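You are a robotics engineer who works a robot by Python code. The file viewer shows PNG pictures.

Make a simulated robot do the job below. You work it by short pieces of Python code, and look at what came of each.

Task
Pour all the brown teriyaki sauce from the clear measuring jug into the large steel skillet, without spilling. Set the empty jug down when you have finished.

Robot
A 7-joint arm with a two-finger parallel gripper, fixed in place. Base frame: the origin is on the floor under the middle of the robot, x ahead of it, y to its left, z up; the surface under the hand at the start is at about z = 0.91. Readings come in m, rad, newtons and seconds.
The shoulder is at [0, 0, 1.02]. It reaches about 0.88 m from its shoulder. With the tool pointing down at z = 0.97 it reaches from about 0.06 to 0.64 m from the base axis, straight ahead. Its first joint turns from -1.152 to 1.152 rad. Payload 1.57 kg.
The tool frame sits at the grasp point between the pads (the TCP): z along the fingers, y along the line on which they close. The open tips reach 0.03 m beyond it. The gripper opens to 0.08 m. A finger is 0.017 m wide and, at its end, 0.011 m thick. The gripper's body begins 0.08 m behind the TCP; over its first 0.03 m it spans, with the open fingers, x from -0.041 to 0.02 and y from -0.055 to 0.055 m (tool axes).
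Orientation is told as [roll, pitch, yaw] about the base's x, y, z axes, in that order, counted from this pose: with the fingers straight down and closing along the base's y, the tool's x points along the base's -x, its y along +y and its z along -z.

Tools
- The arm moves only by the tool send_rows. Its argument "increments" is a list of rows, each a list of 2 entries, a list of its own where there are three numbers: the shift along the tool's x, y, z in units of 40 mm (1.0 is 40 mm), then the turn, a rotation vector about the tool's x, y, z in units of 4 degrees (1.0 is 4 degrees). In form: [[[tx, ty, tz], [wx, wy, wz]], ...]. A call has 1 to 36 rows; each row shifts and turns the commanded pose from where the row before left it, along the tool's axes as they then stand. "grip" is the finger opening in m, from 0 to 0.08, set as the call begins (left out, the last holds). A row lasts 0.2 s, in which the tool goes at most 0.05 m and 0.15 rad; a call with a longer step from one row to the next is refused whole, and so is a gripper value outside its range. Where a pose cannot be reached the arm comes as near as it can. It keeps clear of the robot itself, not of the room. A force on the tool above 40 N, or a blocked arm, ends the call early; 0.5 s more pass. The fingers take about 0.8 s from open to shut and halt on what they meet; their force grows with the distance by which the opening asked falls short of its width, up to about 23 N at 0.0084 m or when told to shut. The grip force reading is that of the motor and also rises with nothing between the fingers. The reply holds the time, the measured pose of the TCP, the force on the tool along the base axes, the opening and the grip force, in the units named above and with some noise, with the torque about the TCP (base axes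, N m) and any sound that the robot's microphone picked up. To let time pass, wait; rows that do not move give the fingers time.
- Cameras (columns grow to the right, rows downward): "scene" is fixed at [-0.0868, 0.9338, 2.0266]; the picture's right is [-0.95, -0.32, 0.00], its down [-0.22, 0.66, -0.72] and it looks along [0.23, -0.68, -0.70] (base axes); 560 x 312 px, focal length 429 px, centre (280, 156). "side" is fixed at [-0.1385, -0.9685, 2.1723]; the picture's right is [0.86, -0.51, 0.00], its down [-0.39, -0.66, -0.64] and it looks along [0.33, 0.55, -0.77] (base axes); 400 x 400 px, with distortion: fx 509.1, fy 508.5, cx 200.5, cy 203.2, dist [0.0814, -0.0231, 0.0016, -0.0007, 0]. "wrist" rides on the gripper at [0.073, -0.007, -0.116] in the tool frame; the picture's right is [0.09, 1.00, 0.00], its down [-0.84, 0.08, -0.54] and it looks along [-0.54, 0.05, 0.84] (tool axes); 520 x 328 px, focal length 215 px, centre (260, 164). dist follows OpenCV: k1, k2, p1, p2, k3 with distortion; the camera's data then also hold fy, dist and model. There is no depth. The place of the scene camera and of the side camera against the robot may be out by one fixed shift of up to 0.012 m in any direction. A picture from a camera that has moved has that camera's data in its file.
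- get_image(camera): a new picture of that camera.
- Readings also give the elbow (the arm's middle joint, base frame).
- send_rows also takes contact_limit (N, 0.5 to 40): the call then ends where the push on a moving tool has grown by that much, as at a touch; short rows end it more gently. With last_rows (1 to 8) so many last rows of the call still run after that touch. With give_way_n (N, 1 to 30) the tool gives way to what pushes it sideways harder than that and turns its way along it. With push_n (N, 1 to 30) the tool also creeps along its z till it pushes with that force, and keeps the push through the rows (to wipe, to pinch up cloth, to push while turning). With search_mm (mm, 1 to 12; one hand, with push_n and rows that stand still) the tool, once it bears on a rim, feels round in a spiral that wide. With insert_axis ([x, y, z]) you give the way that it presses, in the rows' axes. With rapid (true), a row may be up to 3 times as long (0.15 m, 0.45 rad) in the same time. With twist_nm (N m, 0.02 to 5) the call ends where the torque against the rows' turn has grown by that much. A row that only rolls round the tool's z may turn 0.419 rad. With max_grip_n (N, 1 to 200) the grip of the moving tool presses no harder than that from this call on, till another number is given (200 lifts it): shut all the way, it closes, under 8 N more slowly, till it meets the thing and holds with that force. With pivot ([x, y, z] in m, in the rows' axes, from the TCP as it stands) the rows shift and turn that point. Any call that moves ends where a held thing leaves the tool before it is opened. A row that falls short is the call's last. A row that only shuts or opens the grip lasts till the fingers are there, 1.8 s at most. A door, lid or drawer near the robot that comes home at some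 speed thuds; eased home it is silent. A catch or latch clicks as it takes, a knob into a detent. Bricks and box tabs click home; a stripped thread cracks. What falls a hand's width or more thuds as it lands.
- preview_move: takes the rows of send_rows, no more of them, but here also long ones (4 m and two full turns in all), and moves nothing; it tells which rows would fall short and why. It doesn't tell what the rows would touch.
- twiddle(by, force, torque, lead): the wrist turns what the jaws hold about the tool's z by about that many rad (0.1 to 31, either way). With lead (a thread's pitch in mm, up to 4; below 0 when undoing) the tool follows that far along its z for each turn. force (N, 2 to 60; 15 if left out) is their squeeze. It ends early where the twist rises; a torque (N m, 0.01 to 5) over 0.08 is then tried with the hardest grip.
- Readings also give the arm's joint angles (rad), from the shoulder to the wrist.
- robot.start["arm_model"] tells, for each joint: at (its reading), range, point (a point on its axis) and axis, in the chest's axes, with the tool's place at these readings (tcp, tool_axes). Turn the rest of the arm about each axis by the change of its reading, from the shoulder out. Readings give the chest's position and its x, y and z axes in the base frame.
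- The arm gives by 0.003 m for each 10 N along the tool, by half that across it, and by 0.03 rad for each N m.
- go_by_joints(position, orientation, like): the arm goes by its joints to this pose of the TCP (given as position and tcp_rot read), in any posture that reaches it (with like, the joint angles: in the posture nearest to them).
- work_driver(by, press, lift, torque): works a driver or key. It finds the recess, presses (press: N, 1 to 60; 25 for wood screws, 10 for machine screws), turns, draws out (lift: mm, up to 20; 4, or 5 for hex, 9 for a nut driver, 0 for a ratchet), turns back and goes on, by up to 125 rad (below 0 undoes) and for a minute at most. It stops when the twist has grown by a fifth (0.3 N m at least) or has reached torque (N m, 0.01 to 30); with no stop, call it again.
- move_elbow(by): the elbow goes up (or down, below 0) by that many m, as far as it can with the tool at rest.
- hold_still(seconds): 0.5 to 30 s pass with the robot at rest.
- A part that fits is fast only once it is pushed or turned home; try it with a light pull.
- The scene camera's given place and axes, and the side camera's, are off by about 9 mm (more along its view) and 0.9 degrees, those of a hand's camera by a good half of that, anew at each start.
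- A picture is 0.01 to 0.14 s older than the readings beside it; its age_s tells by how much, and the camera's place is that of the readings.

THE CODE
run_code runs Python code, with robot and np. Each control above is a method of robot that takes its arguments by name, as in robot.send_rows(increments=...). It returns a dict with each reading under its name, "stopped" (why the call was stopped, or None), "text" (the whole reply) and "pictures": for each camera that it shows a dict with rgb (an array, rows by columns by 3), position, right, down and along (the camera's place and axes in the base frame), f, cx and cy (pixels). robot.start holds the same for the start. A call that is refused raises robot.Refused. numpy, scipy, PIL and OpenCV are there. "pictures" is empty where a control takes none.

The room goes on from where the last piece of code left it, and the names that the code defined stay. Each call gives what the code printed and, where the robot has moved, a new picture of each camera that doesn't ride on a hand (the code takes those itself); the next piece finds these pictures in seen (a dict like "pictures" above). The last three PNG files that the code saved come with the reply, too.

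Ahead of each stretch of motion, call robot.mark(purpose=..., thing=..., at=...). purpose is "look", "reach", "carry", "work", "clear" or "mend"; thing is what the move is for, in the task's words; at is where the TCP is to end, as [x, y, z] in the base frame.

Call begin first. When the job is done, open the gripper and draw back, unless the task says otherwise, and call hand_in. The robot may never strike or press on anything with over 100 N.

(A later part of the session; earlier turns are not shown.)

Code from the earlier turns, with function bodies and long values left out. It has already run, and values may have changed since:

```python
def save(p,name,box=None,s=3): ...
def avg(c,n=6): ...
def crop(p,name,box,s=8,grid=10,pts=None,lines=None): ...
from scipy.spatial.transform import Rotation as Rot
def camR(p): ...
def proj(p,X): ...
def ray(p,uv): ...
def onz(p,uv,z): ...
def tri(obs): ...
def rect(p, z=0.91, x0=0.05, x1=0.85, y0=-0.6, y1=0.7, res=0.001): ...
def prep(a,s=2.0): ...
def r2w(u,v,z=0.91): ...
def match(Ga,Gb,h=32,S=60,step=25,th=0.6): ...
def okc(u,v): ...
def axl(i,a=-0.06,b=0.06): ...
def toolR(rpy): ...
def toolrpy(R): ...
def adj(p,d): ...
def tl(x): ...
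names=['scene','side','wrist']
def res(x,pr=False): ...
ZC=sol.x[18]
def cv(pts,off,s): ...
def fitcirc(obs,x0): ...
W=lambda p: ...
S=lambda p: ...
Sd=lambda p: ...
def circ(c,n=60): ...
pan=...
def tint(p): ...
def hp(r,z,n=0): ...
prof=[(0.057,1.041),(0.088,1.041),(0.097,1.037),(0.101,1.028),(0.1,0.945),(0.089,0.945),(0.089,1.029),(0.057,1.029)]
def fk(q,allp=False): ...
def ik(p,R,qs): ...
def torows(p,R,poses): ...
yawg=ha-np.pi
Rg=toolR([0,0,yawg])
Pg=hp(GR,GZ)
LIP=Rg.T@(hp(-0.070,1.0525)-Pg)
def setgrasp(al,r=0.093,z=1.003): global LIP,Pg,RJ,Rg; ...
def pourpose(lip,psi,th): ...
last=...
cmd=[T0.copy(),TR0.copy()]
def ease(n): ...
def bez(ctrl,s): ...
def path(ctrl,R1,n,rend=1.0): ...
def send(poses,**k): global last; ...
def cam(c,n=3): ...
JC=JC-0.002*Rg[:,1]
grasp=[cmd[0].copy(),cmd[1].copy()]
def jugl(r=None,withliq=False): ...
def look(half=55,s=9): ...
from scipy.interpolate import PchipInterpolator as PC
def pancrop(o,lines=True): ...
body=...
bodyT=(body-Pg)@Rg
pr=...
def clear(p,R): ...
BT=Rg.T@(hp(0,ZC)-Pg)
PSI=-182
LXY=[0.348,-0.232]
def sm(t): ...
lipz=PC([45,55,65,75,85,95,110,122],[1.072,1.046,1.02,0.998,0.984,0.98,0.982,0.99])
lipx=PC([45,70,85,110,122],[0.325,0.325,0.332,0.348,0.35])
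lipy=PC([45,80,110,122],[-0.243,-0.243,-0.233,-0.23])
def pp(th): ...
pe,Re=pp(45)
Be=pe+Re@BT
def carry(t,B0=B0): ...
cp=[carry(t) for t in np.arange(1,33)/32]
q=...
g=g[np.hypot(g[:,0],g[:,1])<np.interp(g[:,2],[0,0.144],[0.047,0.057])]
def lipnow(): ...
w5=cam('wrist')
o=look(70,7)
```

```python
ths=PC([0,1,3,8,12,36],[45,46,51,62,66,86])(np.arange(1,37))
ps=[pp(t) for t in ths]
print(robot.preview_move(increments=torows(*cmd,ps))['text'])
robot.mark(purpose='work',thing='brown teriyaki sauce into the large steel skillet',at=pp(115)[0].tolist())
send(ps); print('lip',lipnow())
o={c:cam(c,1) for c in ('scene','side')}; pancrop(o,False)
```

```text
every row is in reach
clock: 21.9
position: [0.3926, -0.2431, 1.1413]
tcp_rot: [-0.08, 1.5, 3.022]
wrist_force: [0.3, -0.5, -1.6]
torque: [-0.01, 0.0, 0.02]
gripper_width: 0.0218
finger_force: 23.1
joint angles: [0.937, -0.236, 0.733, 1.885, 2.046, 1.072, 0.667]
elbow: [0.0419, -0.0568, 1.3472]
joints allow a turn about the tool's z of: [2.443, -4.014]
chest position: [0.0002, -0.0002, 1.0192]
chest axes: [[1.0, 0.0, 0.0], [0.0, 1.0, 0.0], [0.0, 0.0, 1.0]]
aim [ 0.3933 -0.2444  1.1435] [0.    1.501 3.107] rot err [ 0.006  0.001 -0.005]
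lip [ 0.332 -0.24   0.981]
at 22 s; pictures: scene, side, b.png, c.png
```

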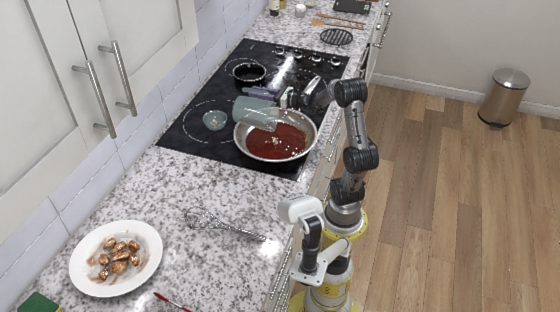

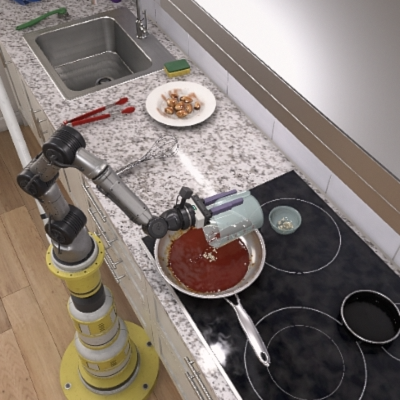

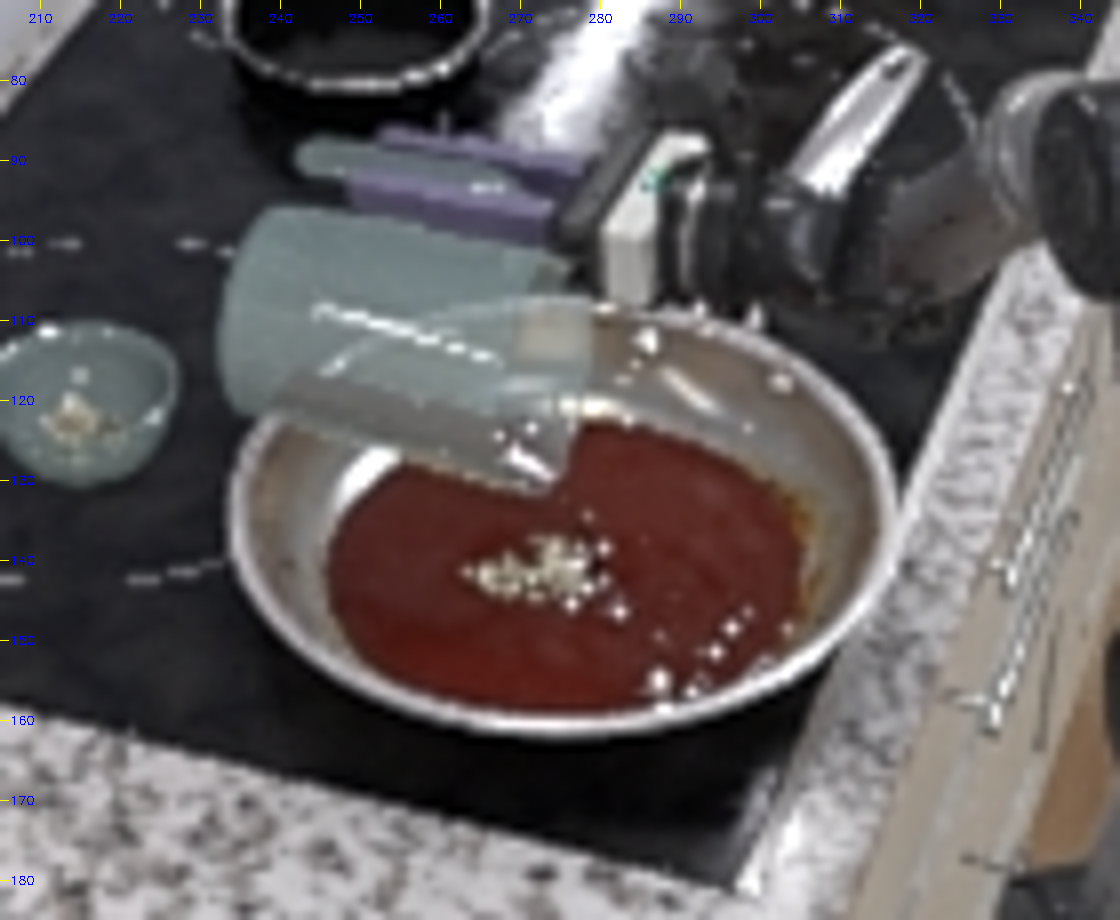

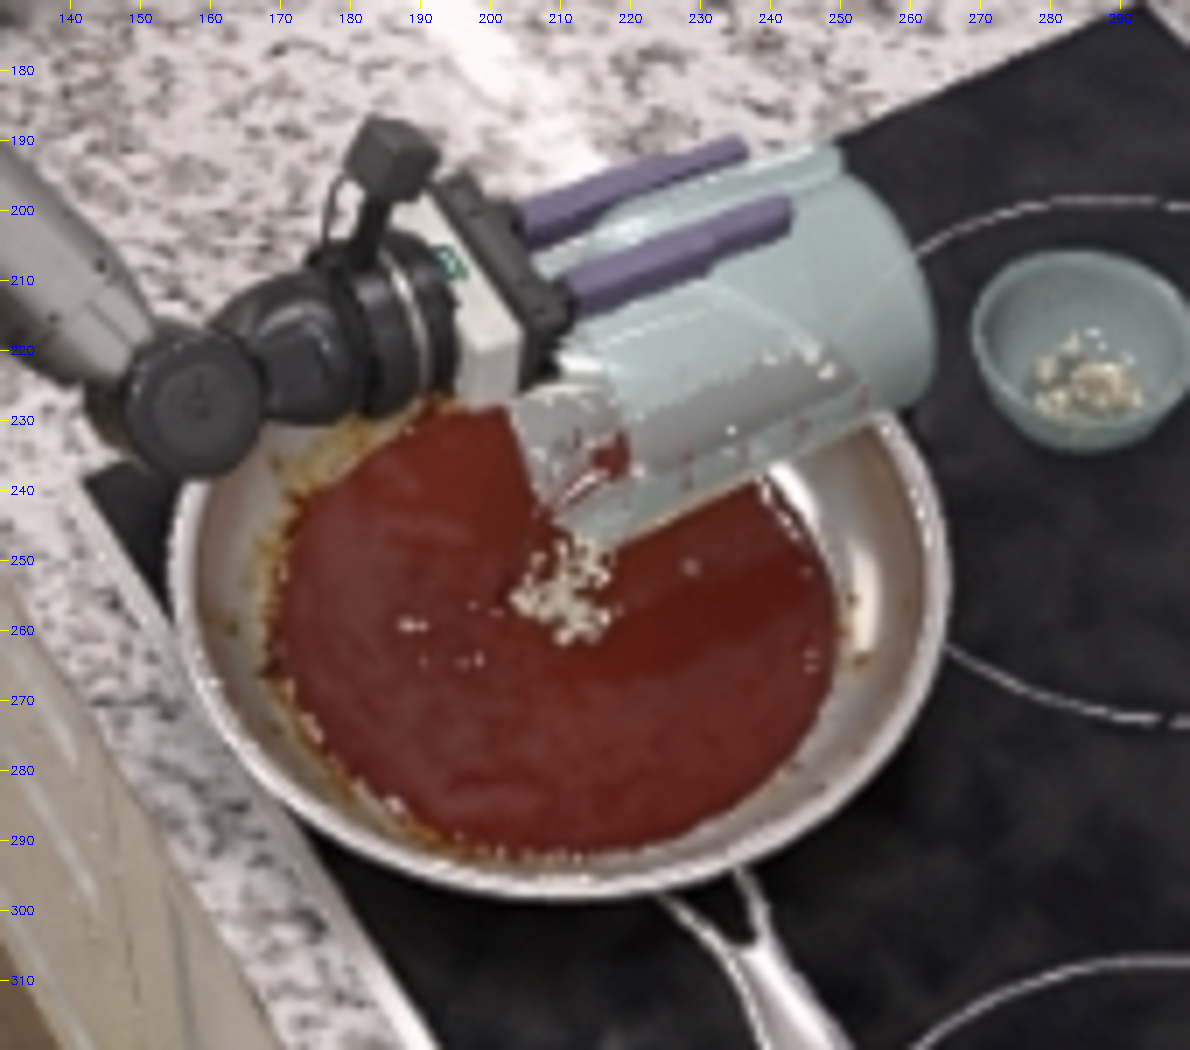

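```python
ps=[pp(86+29*s) for s in ease(15)]
pv=robot.preview_move(increments=torows(*cmd,ps))['text']; print(pv)
if pv.startswith('every'):
    send(ps+[ps[-1]]*15); print('lip',lipnow())
    o={c:cam(c,2) for c in ('scene','side')}; save(cam('wrist',1),'a.png',s=2.5); pancrop(o,False)
```

```text
every row is in reach
clock: 32.2
position: [0.324, -0.2297, 1.1542]
tcp_rot: [-3.134, 1.137, -0.032]
wrist_force: [0.2, 0.5, -1.7]
mean force: [-0.11, 0.15, -1.54]
torque: [0.01, 0.07, -0.02]
gripper_width: 0.0218
finger_force: 23.4
joint angles: [1.063, -0.239, 1.011, 1.934, 2.232, 1.752, 0.379]
elbow: [0.0496, -0.0933, 1.3105]
joints allow a turn about the tool's z of: [2.793, -3.665]
chest position: [0.0002, -0.0002, 1.0192]
chest axes: [[1.0, 0.0, 0.0], [0.0, 1.0, 0.0], [0.0, 0.0, 1.0]]
aim [ 0.3247 -0.2308  1.1539] [ 3.142  1.134 -0.035] rot err [ 0.003  0.002 -0.004]
lip [ 0.348 -0.23   0.985]
at 32 s; pictures: scene, side, a.png, b.png, c.png
```

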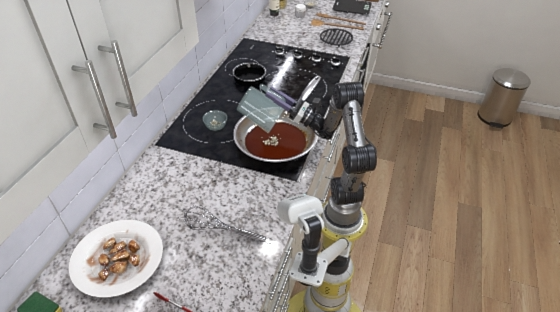

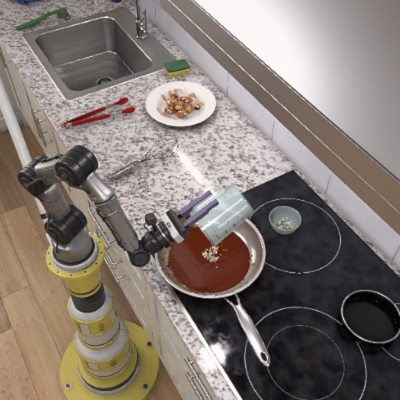

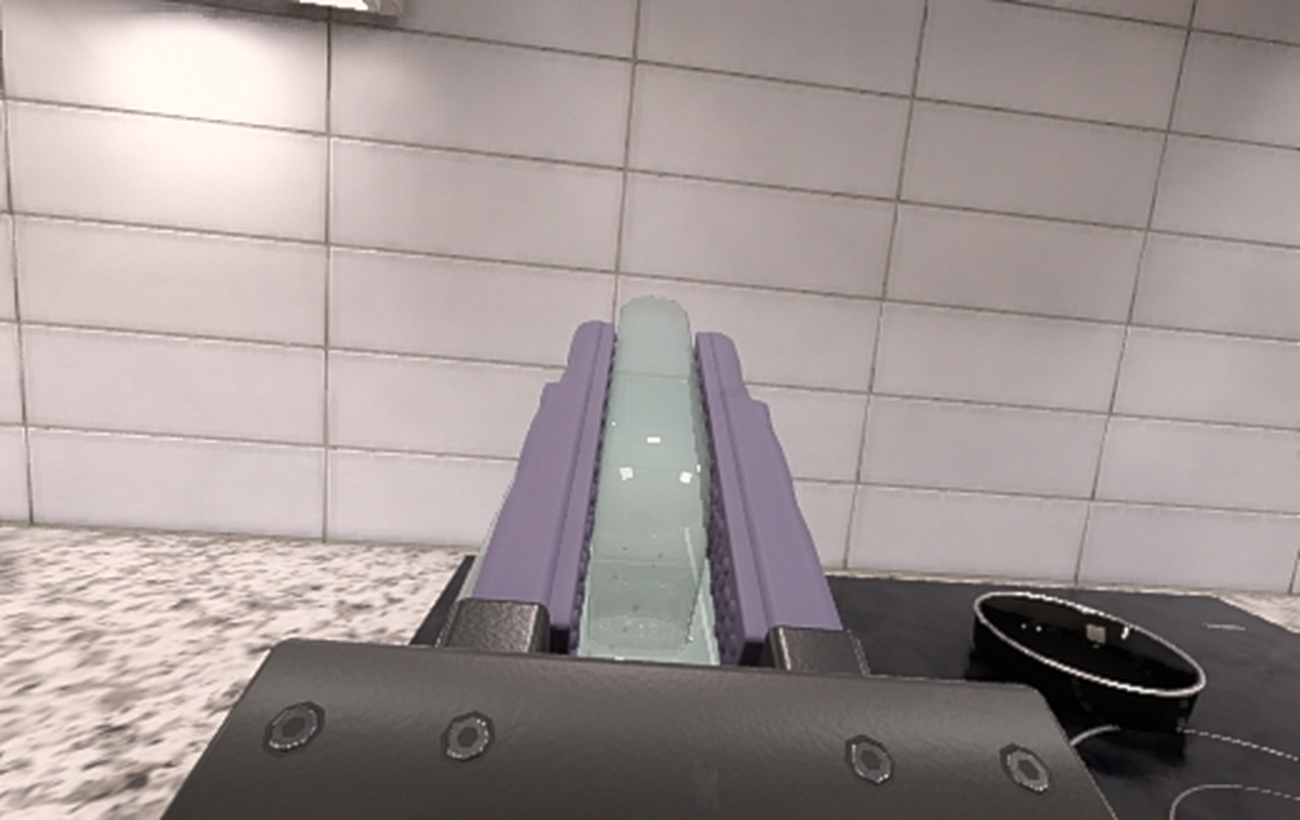

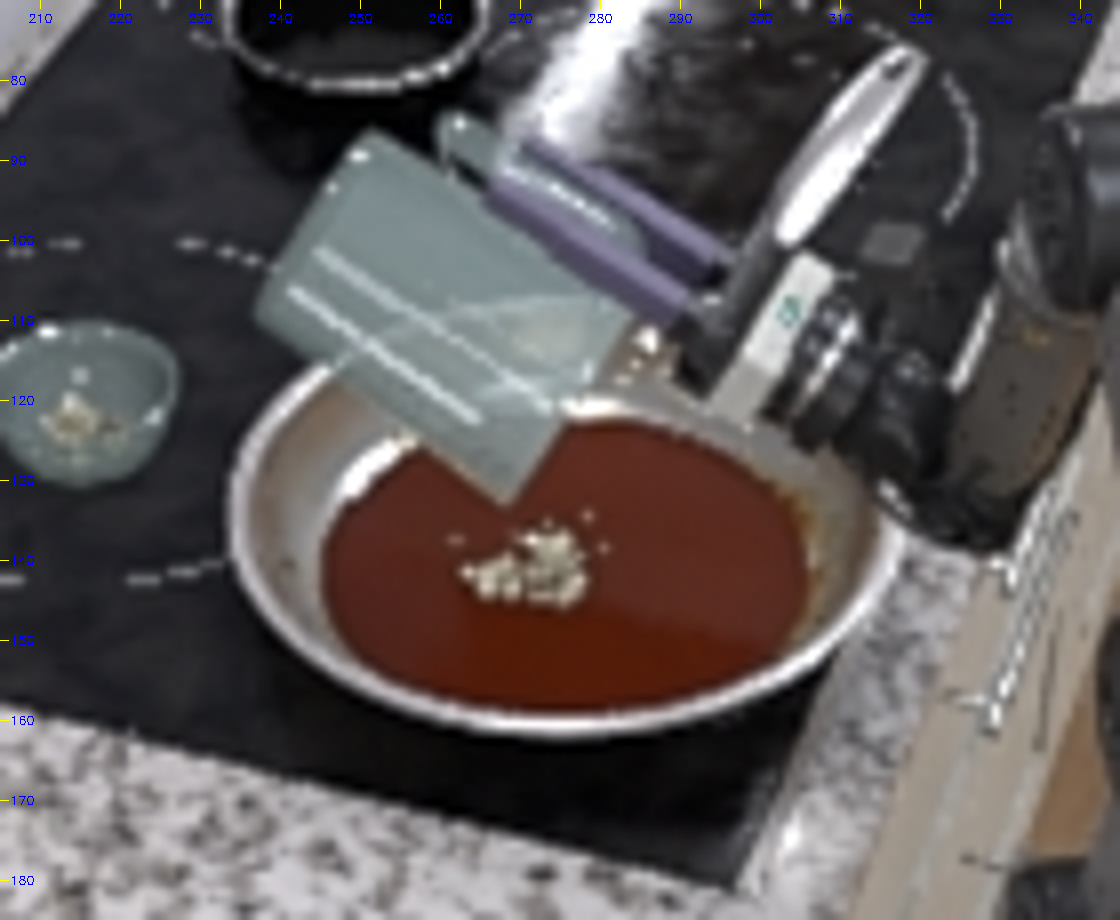

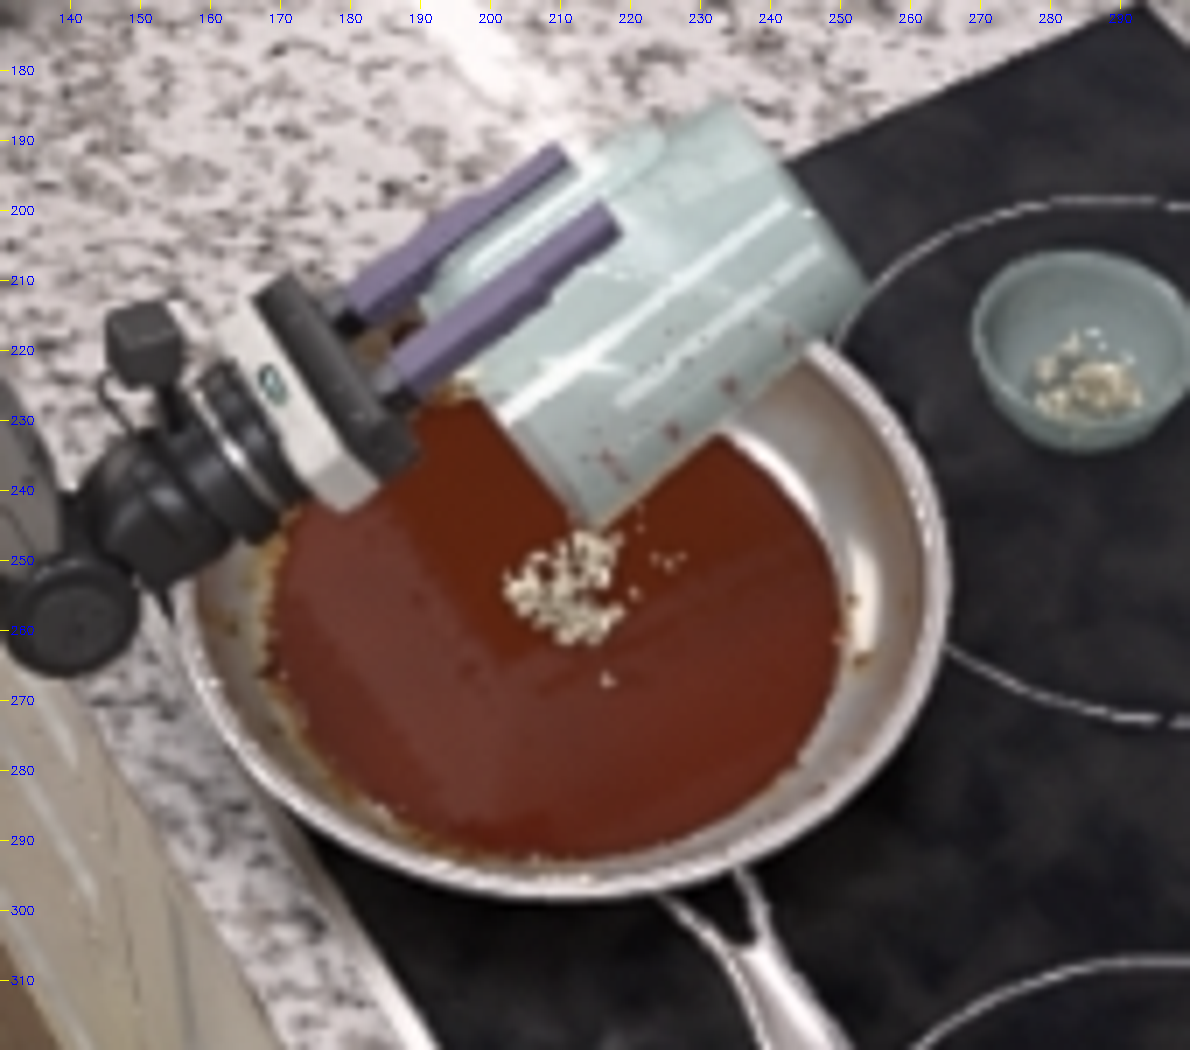

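```python
ps=[]
for s in ease(16):
    p,R=pp(115-70*s); ps.append((p+[0,0,0.012*sm(s/0.6)],R))
pv=robot.preview_move(increments=torows(*cmd,ps))['text']; print(pv,min(clear(*x)[0] for x in ps))
robot.mark(purpose='work',thing='clear measuring jug',at=ps[-1][0].tolist())
send(ps); print('lip',lipnow())
o={c:cam(c,3) for c in ('scene','side')}; crop(cam('wrist'),'a.png',(130,60,390,300),4,20); pancrop(o,False)
```

```text
every row is in reach 0.027784653298597032
clock: 35.8
position: [0.4751, -0.2475, 1.165]
tcp_rot: [-0.007, 0.789, 3.1]
wrist_force: [-0.2, 0.0, -1.8]
torque: [-0.01, -0.09, -0.02]
gripper_width: 0.0218
finger_force: 22.9
joint angles: [0.651, 0.18, 0.108, 1.559, 0.667, 0.728, 2.152]
elbow: [0.0902, -0.069, 1.3708]
joints allow a turn about the tool's z of: [0.873, -5.236]
chest position: [0.0002, -0.0002, 1.0192]
chest axes: [[1.0, 0.0, 0.0], [0.0, 1.0, 0.0], [0.0, 0.0, 1.0]]
aim [ 0.4759 -0.2483  1.165 ] [0.    0.785 3.107] rot err [ 0.005 -0.004 -0.002]
lip [ 0.325 -0.242  1.083]
at 36 s; pictures: scene, side, a.png, b.png, c.png
```

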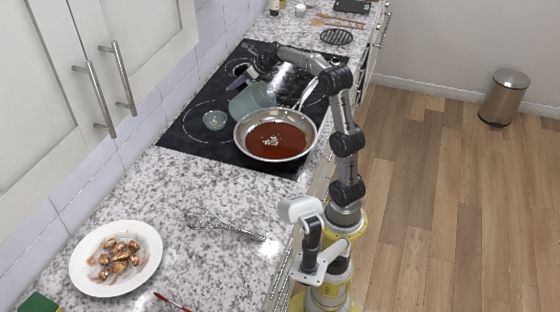

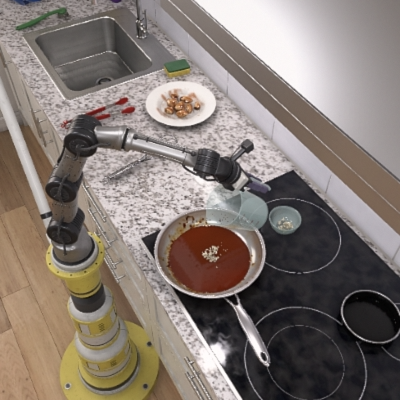

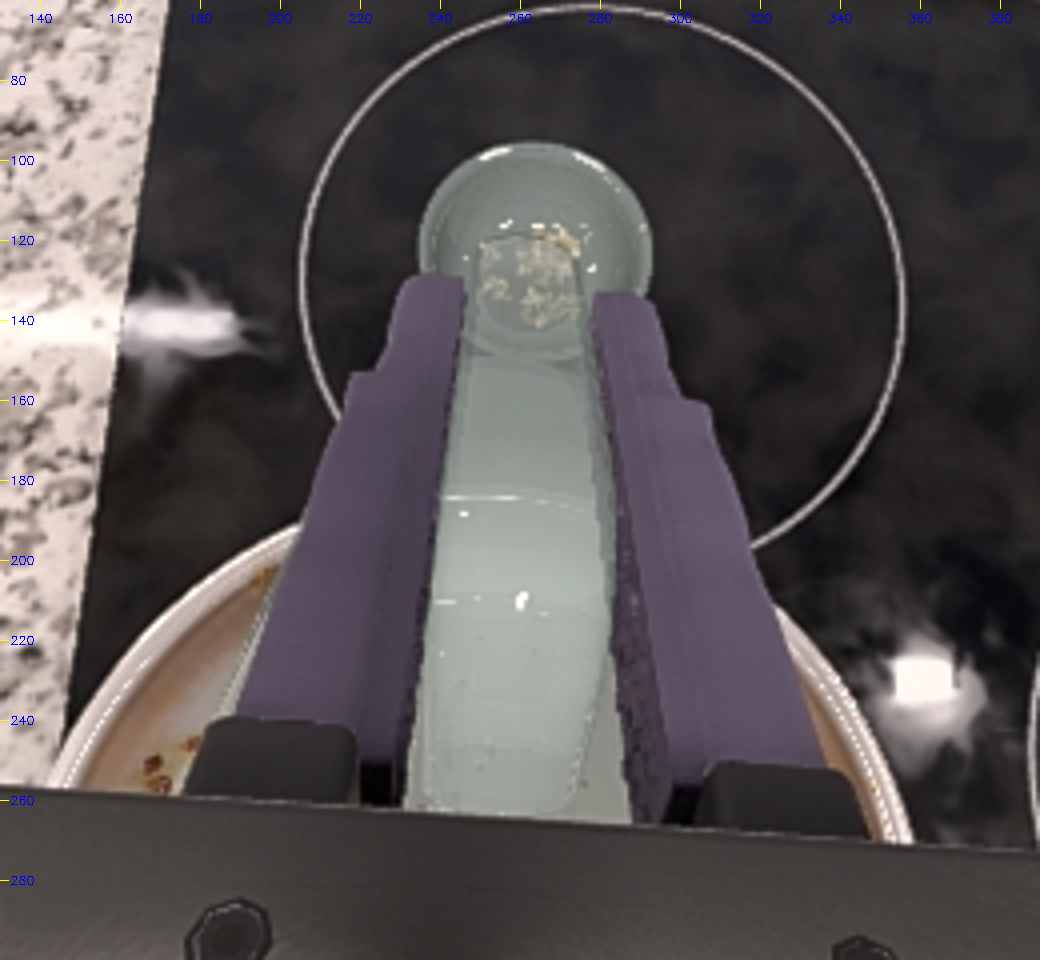

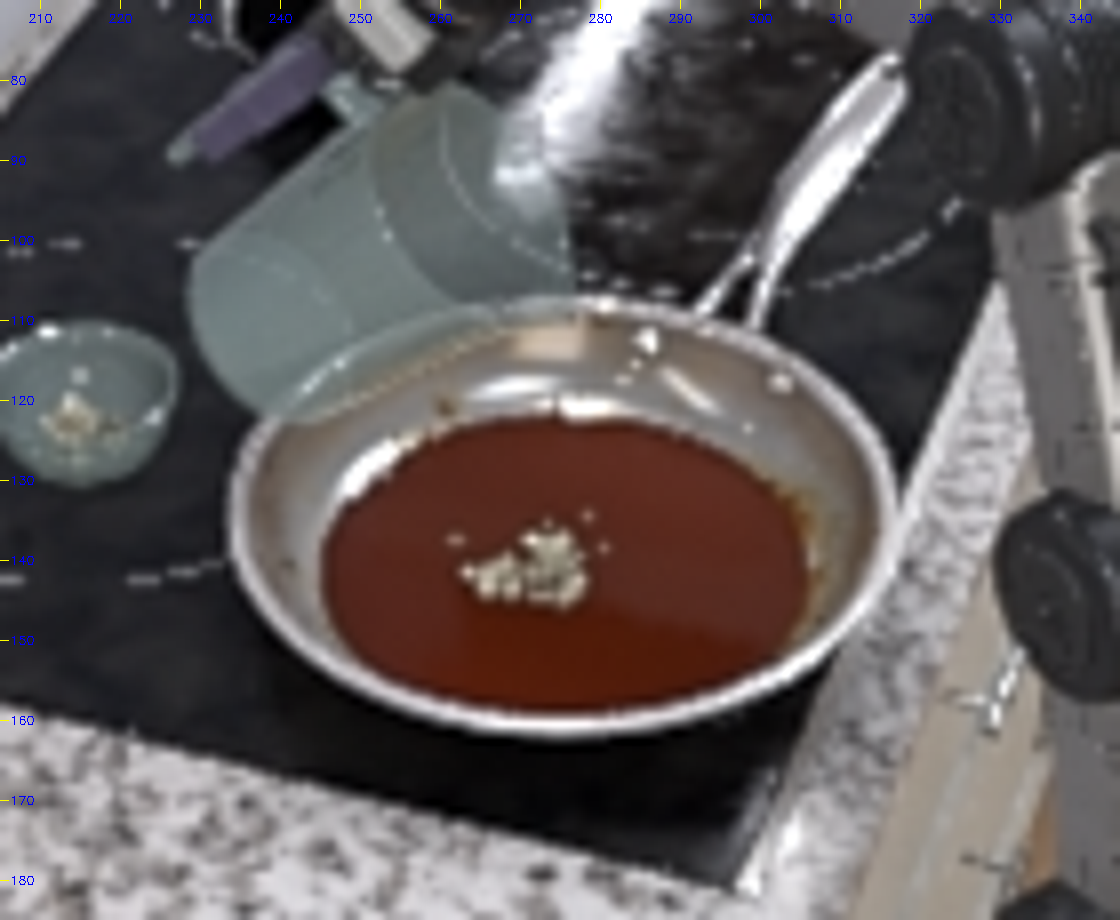

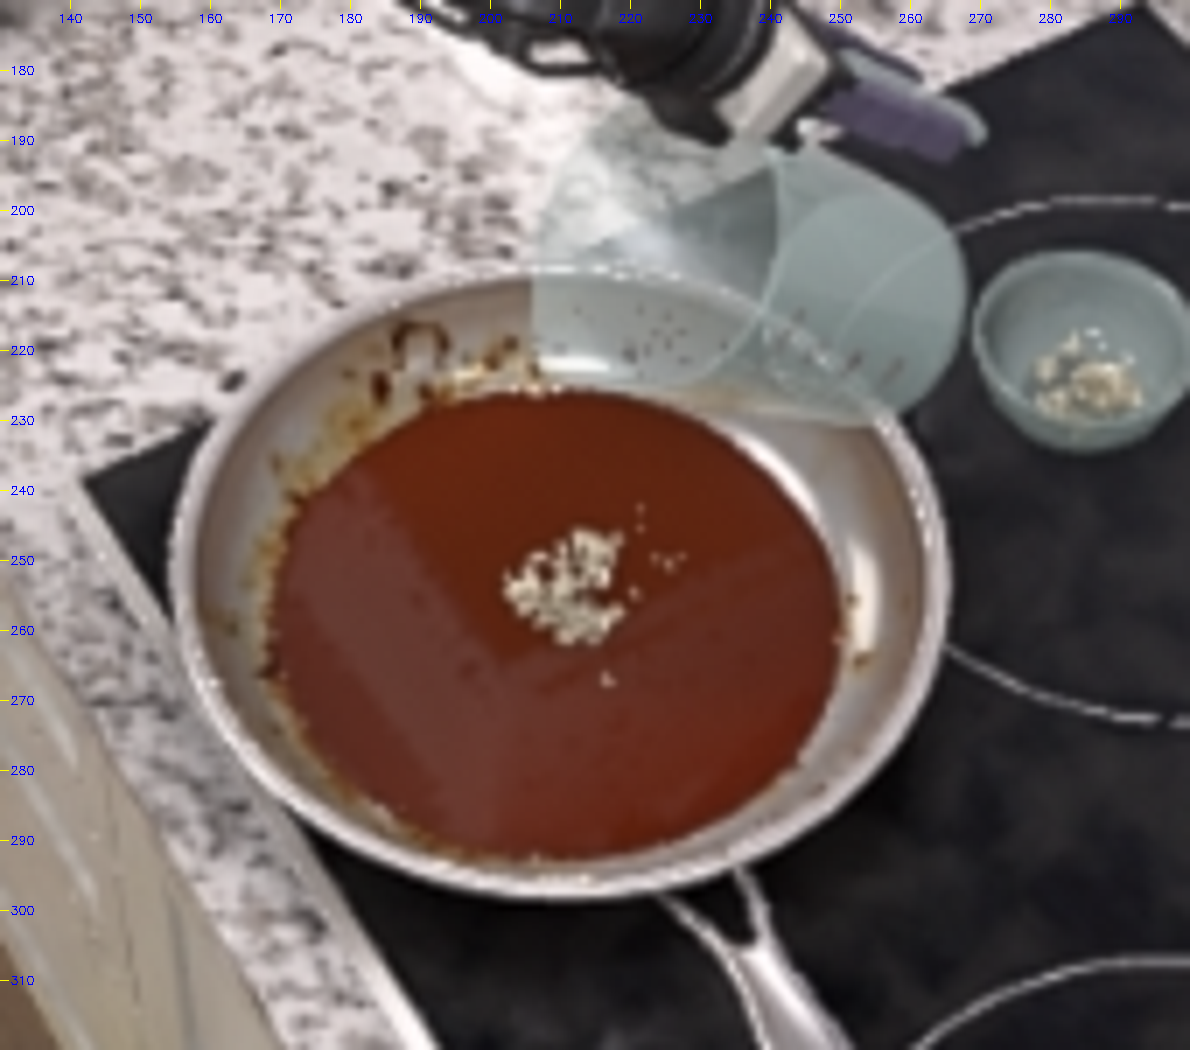

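```python
Bend=grasp[0]+grasp[1]@BT+[0,0,0.008]
ps=[]
for t in 1-np.arange(1,32)/31:
    p,R=carry(t,Bend); ps.append((p+[0,0,0.012*sm((t-0.7)/0.3)],R))
rows=torows(*cmd,ps); print(max(np.linalg.norm(r[0])*40 for r in rows),min(clear(*x)[0] for x in ps),[(p+R@BT).round(3).tolist() for p,R in ps[-10:]])
pv=robot.preview_move(increments=rows)['text']; print(pv)
assert pv.startswith('every')
robot.mark(purpose='carry',thing='empty jug',at=grasp[0].tolist())
send(ps)
assert last['stopped'] is None
send([(cmd[0]+[0,0,-0.002*k],Rg) for k in range(1,6)],contact_limit=2.0)
o=look()
```

```text
46.29453339910491 0.043136971484042316 [[0.313, 0.258, 1.01], [0.311, 0.278, 1.01], [0.31, 0.295, 1.008], [0.309, 0.308, 0.998], [0.308, 0.318, 0.983], [0.308, 0.325, 0.966], [0.308, 0.33, 0.948], [0.308, 0.333, 0.932], [0.308, 0.334, 0.921], [0.308, 0.335, 0.917]]
every row is in reach
clock: 42.3
position: [0.2547, 0.4114, 1.0106]
tcp_rot: [0.001, 0.005, -0.976]
wrist_force: [-1.0, -0.6, -1.6]
torque: [0.1, 0.09, 0.0]
gripper_width: 0.0218
finger_force: 23.9
joint angles: [-1.016, 0.435, 0.171, 1.381, 0.005, 1.152, 1.99]
elbow: [0.1083, 0.1761, 1.3233]
joints allow a turn about the tool's z of: [0.873, -4.887]
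chest position: [0.0002, -0.0002, 1.0192]
chest axes: [[1.0, 0.0, 0.0], [0.0, 1.0, 0.0], [0.0, 0.0, 1.0]]
aim [0.2546 0.4126 1.011 ] [ 0.     0.    -0.972] rot err [ 0.005  0.002 -0.004]
clock: 43.9
position: [0.2547, 0.4143, 1.0043]
tcp_rot: [-0.001, -0.001, -0.974]
wrist_force: [-0.8, 0.0, -1.0]
torque: [0.06, 0.01, 0.01]
gripper_width: 0.0218
finger_force: 22.4
joint angles: [-1.018, 0.443, 0.178, 1.381, 0.0, 1.141, 1.993]
elbow: [0.1077, 0.1782, 1.3181]
joints allow a turn about the tool's z of: [0.873, -4.887]
chest position: [0.0002, -0.0002, 1.0192]
chest axes: [[1.0, 0.0, 0.0], [0.0, 1.0, 0.0], [0.0, 0.0, 1.0]]
stopped in row 5: the force on the tool changed by as much as was asked; the commanded pose now lies on the row's line, as far along as the tool got
aim [0.2546 0.4126 1.001 ] [ 0.     0.    -0.972] rot err [-0.001  0.    -0.002]
at 44 s; pictures: scene, side, b.png, c.png
```

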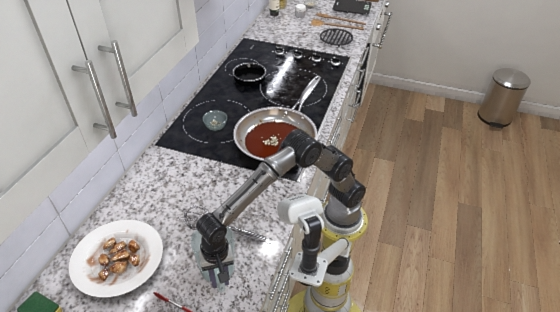

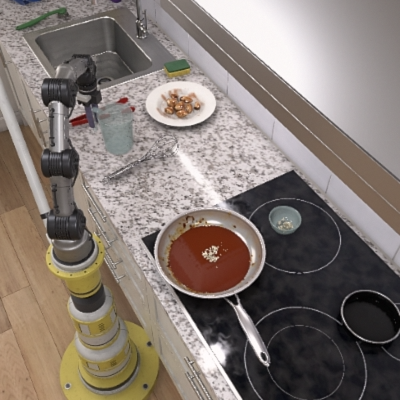

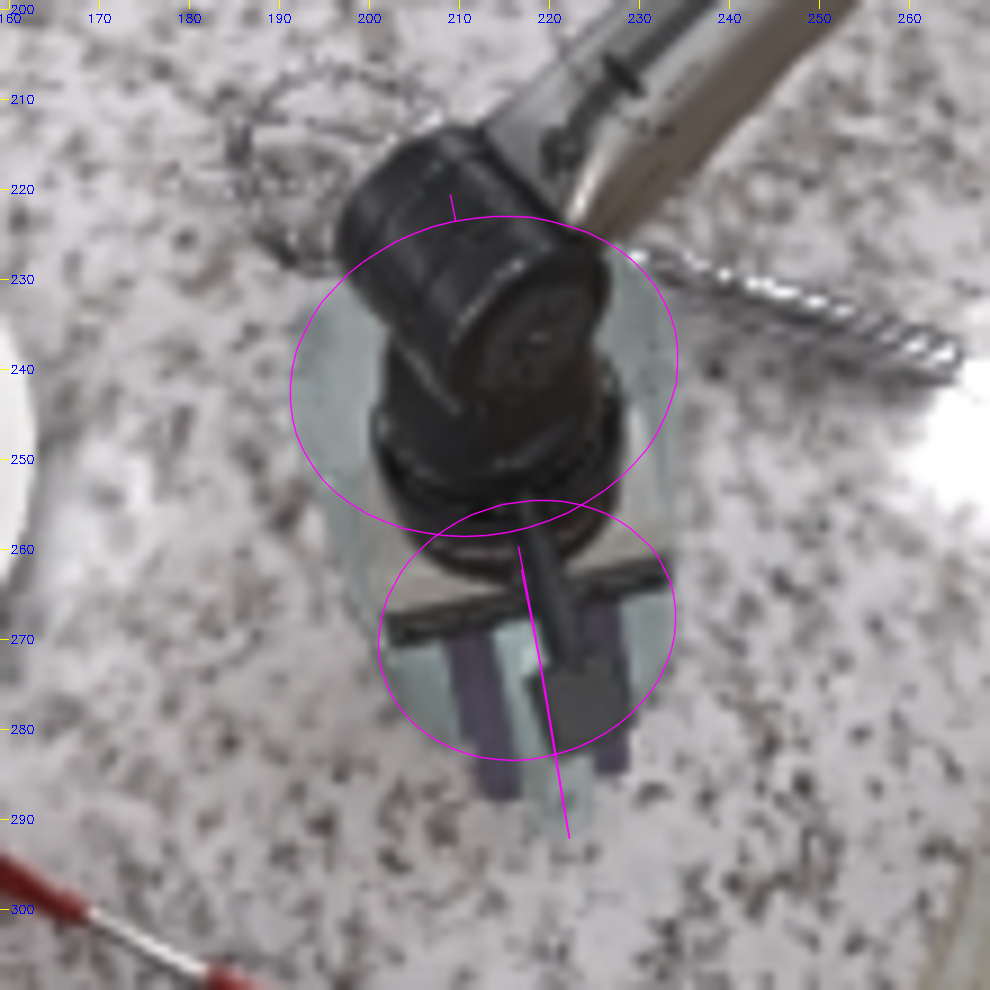

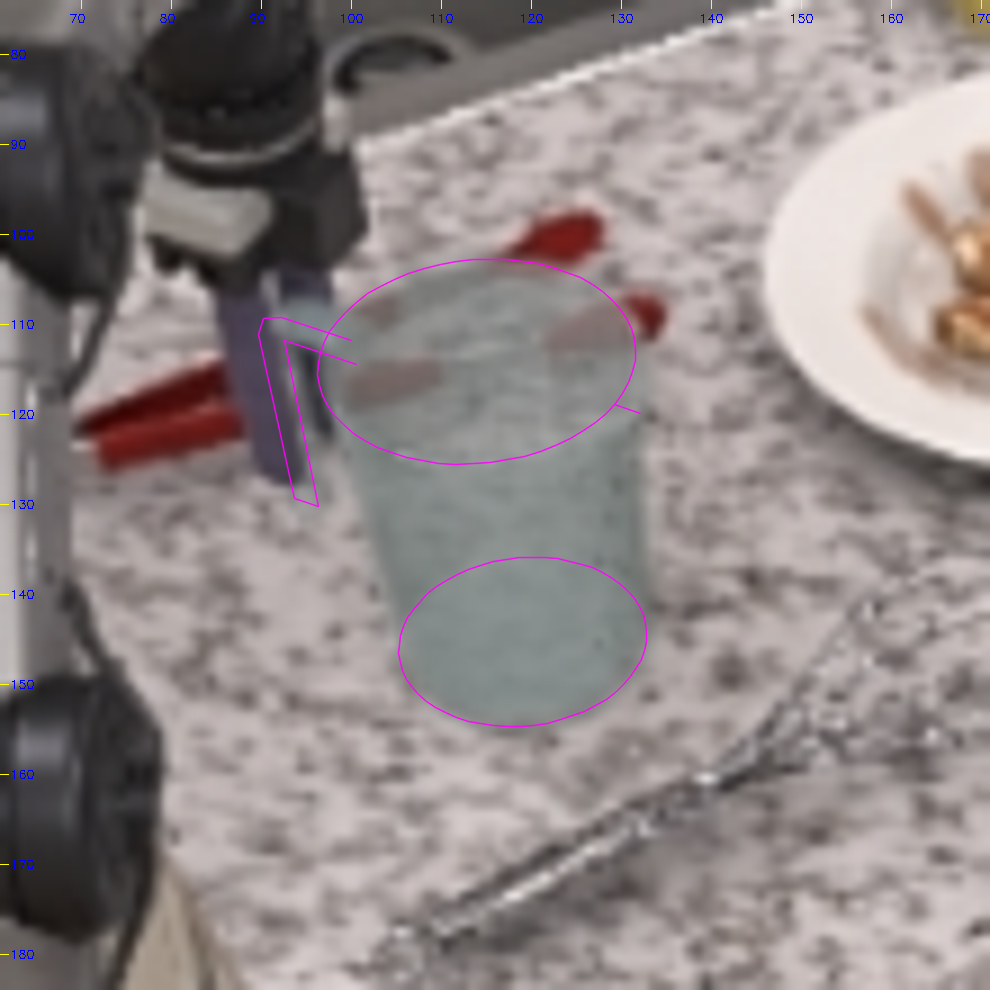

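```python
cmd[0][2]=last['position'][2]
up=cmd[0]+[0,0,0.17]
robot.mark(purpose='clear',thing='empty jug',at=up.tolist())
send([(cmd[0],cmd[1])],grip=0.07)
assert last['gripper_width']>0.05
send(path([up],Rg,8))
F={c:cam(c,4) for c in names}
save(F['scene'],'a.png',s=3);save(F['side'],'b.png',s=3);save(F['wrist'],'c.png',s=3)
```

```text
clock: 44.7
position: [0.2548, 0.4133, 1.0049]
tcp_rot: [0.001, 0.001, -0.975]
wrist_force: [0.1, 0.3, 0.8]
mean force: [0.28, 0.12, -0.22]
torque: [0.01, -0.04, -0.02]
gripper_width: 0.07
finger_force: 0.1
joint angles: [-1.019, 0.445, 0.178, 1.379, 0.0, 1.141, 1.993]
elbow: [0.1077, 0.1782, 1.3181]
joints allow a turn about the tool's z of: [0.873, -4.887]
chest position: [0.0002, -0.0002, 1.0192]
chest axes: [[1.0, 0.0, 0.0], [0.0, 1.0, 0.0], [0.0, 0.0, 1.0]]
aim [0.2546 0.4126 1.0043] [ 0.     0.    -0.972] rot err [ 0.001 -0.    -0.003]
clock: 46.7
position: [0.2538, 0.4127, 1.1749]
tcp_rot: [0.001, 0.001, -0.975]
wrist_force: [0.2, 0.1, -0.1]
torque: [0.0, 0.01, 0.04]
gripper_width: 0.07
finger_force: 0.1
joint angles: [-1.018, 0.515, -0.051, 0.988, 0.0, 1.689, 1.993]
elbow: [0.1055, 0.1702, 1.3327]
joints allow a turn about the tool's z of: [0.873, -4.887]
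chest position: [0.0002, -0.0002, 1.0192]
chest axes: [[1.0, 0.0, 0.0], [0.0, 1.0, 0.0], [0.0, 0.0, 1.0]]
aim [0.2546 0.4126 1.1743] [ 0.     0.    -0.972] rot err [ 0.001 -0.    -0.003]
at 47 s; pictures: scene, side, a.png, b.png, c.png
```

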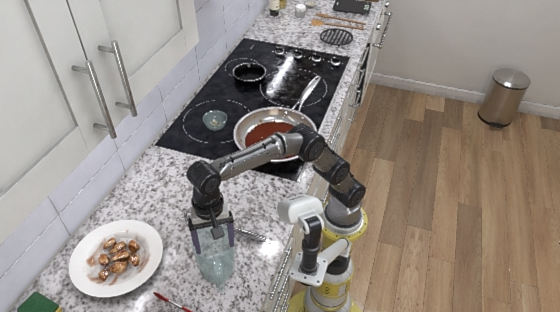

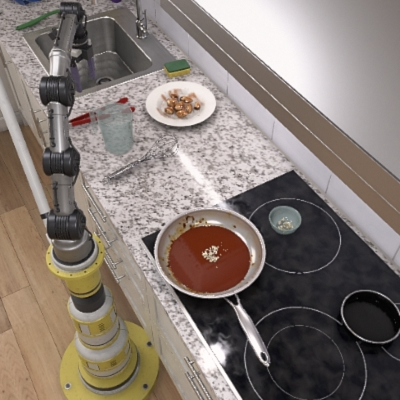

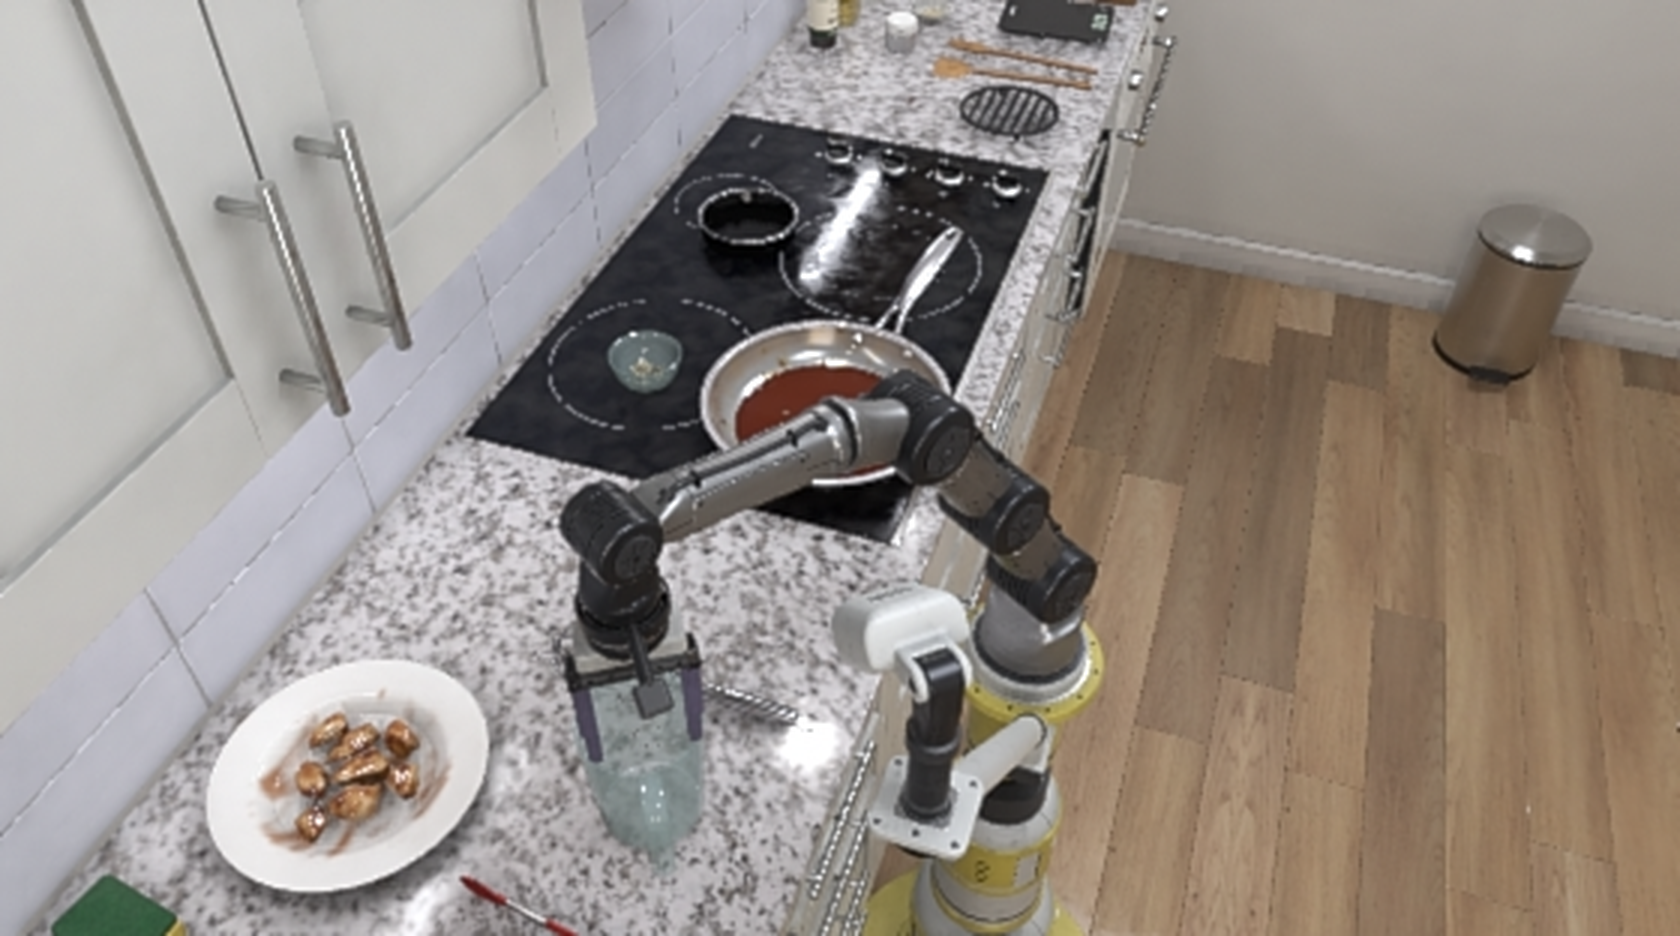

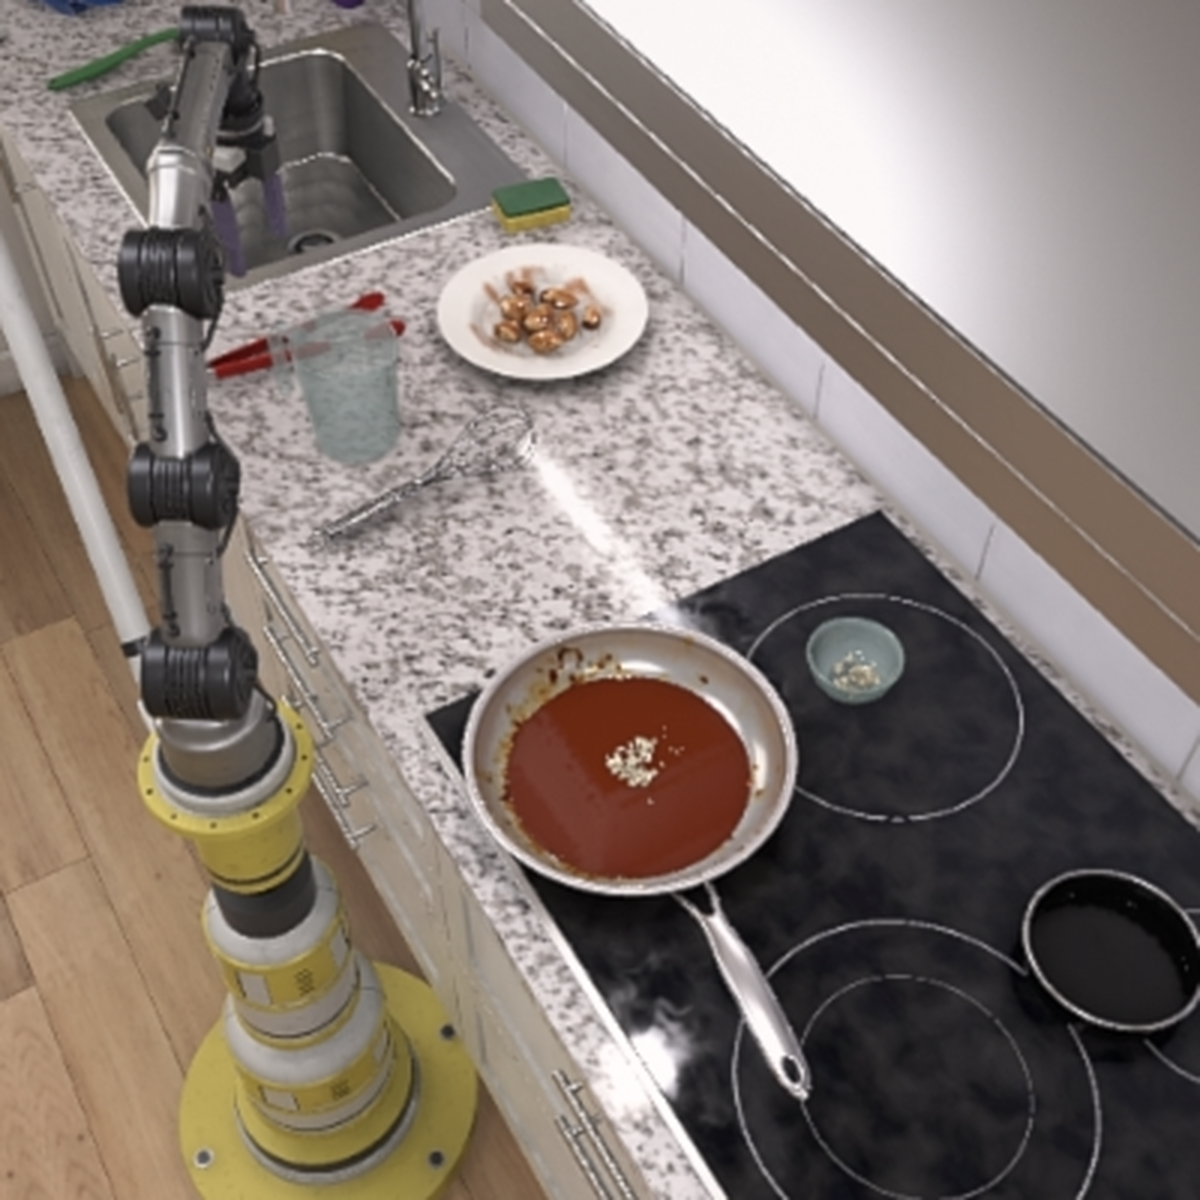

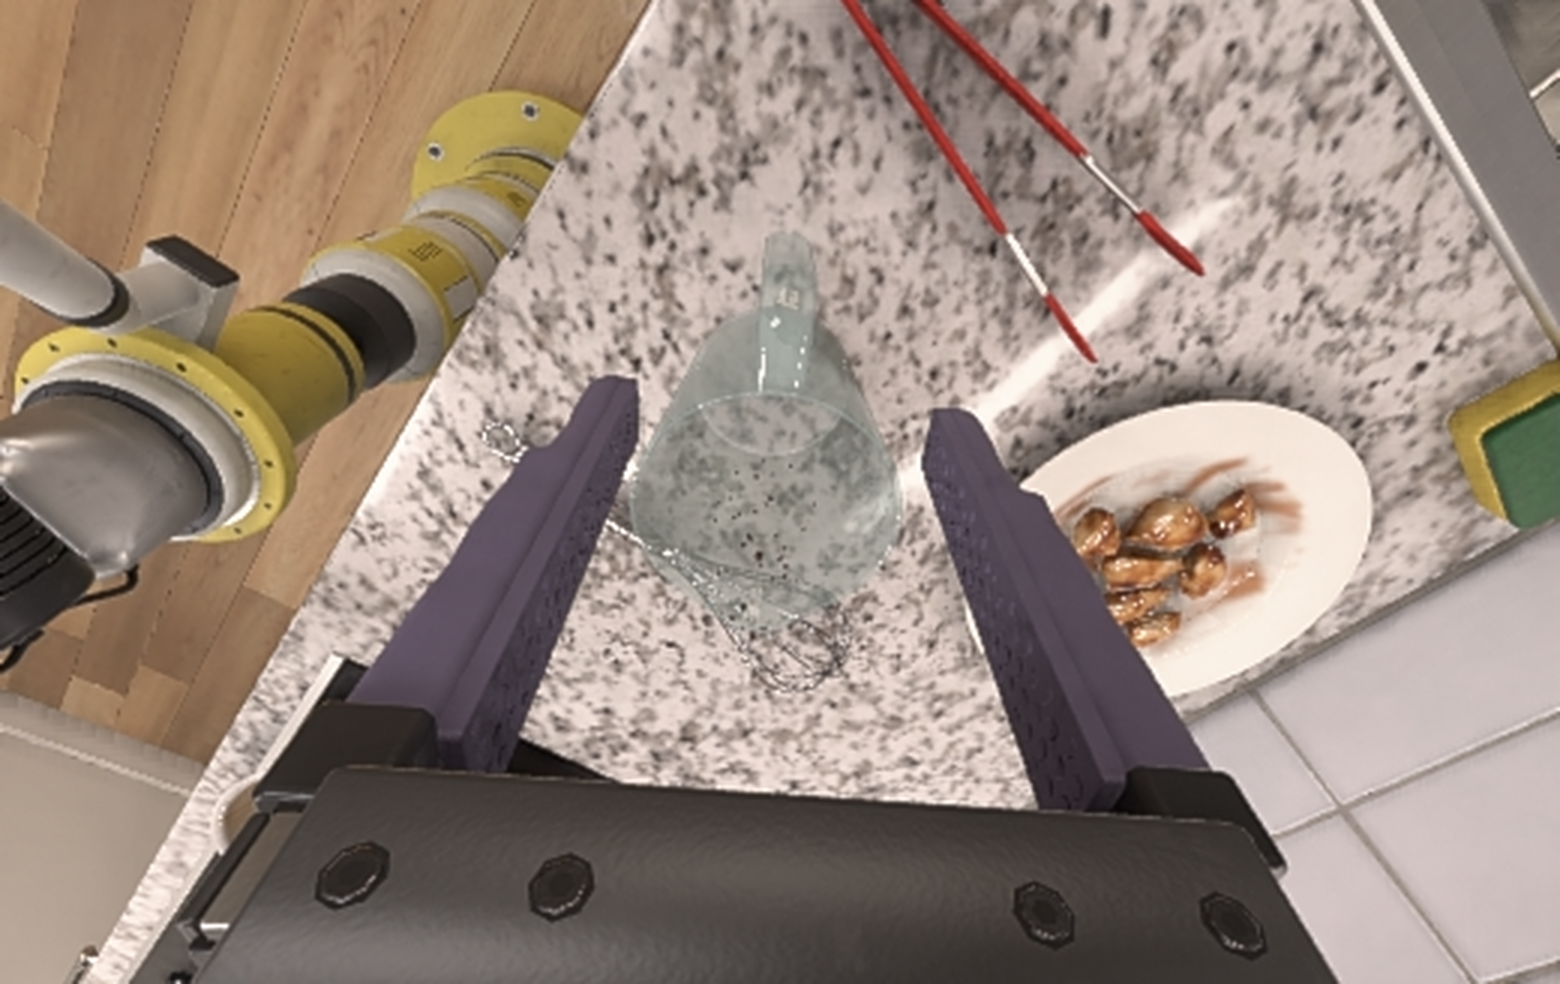

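Request:
hand_in()

```text
Handed in.
```

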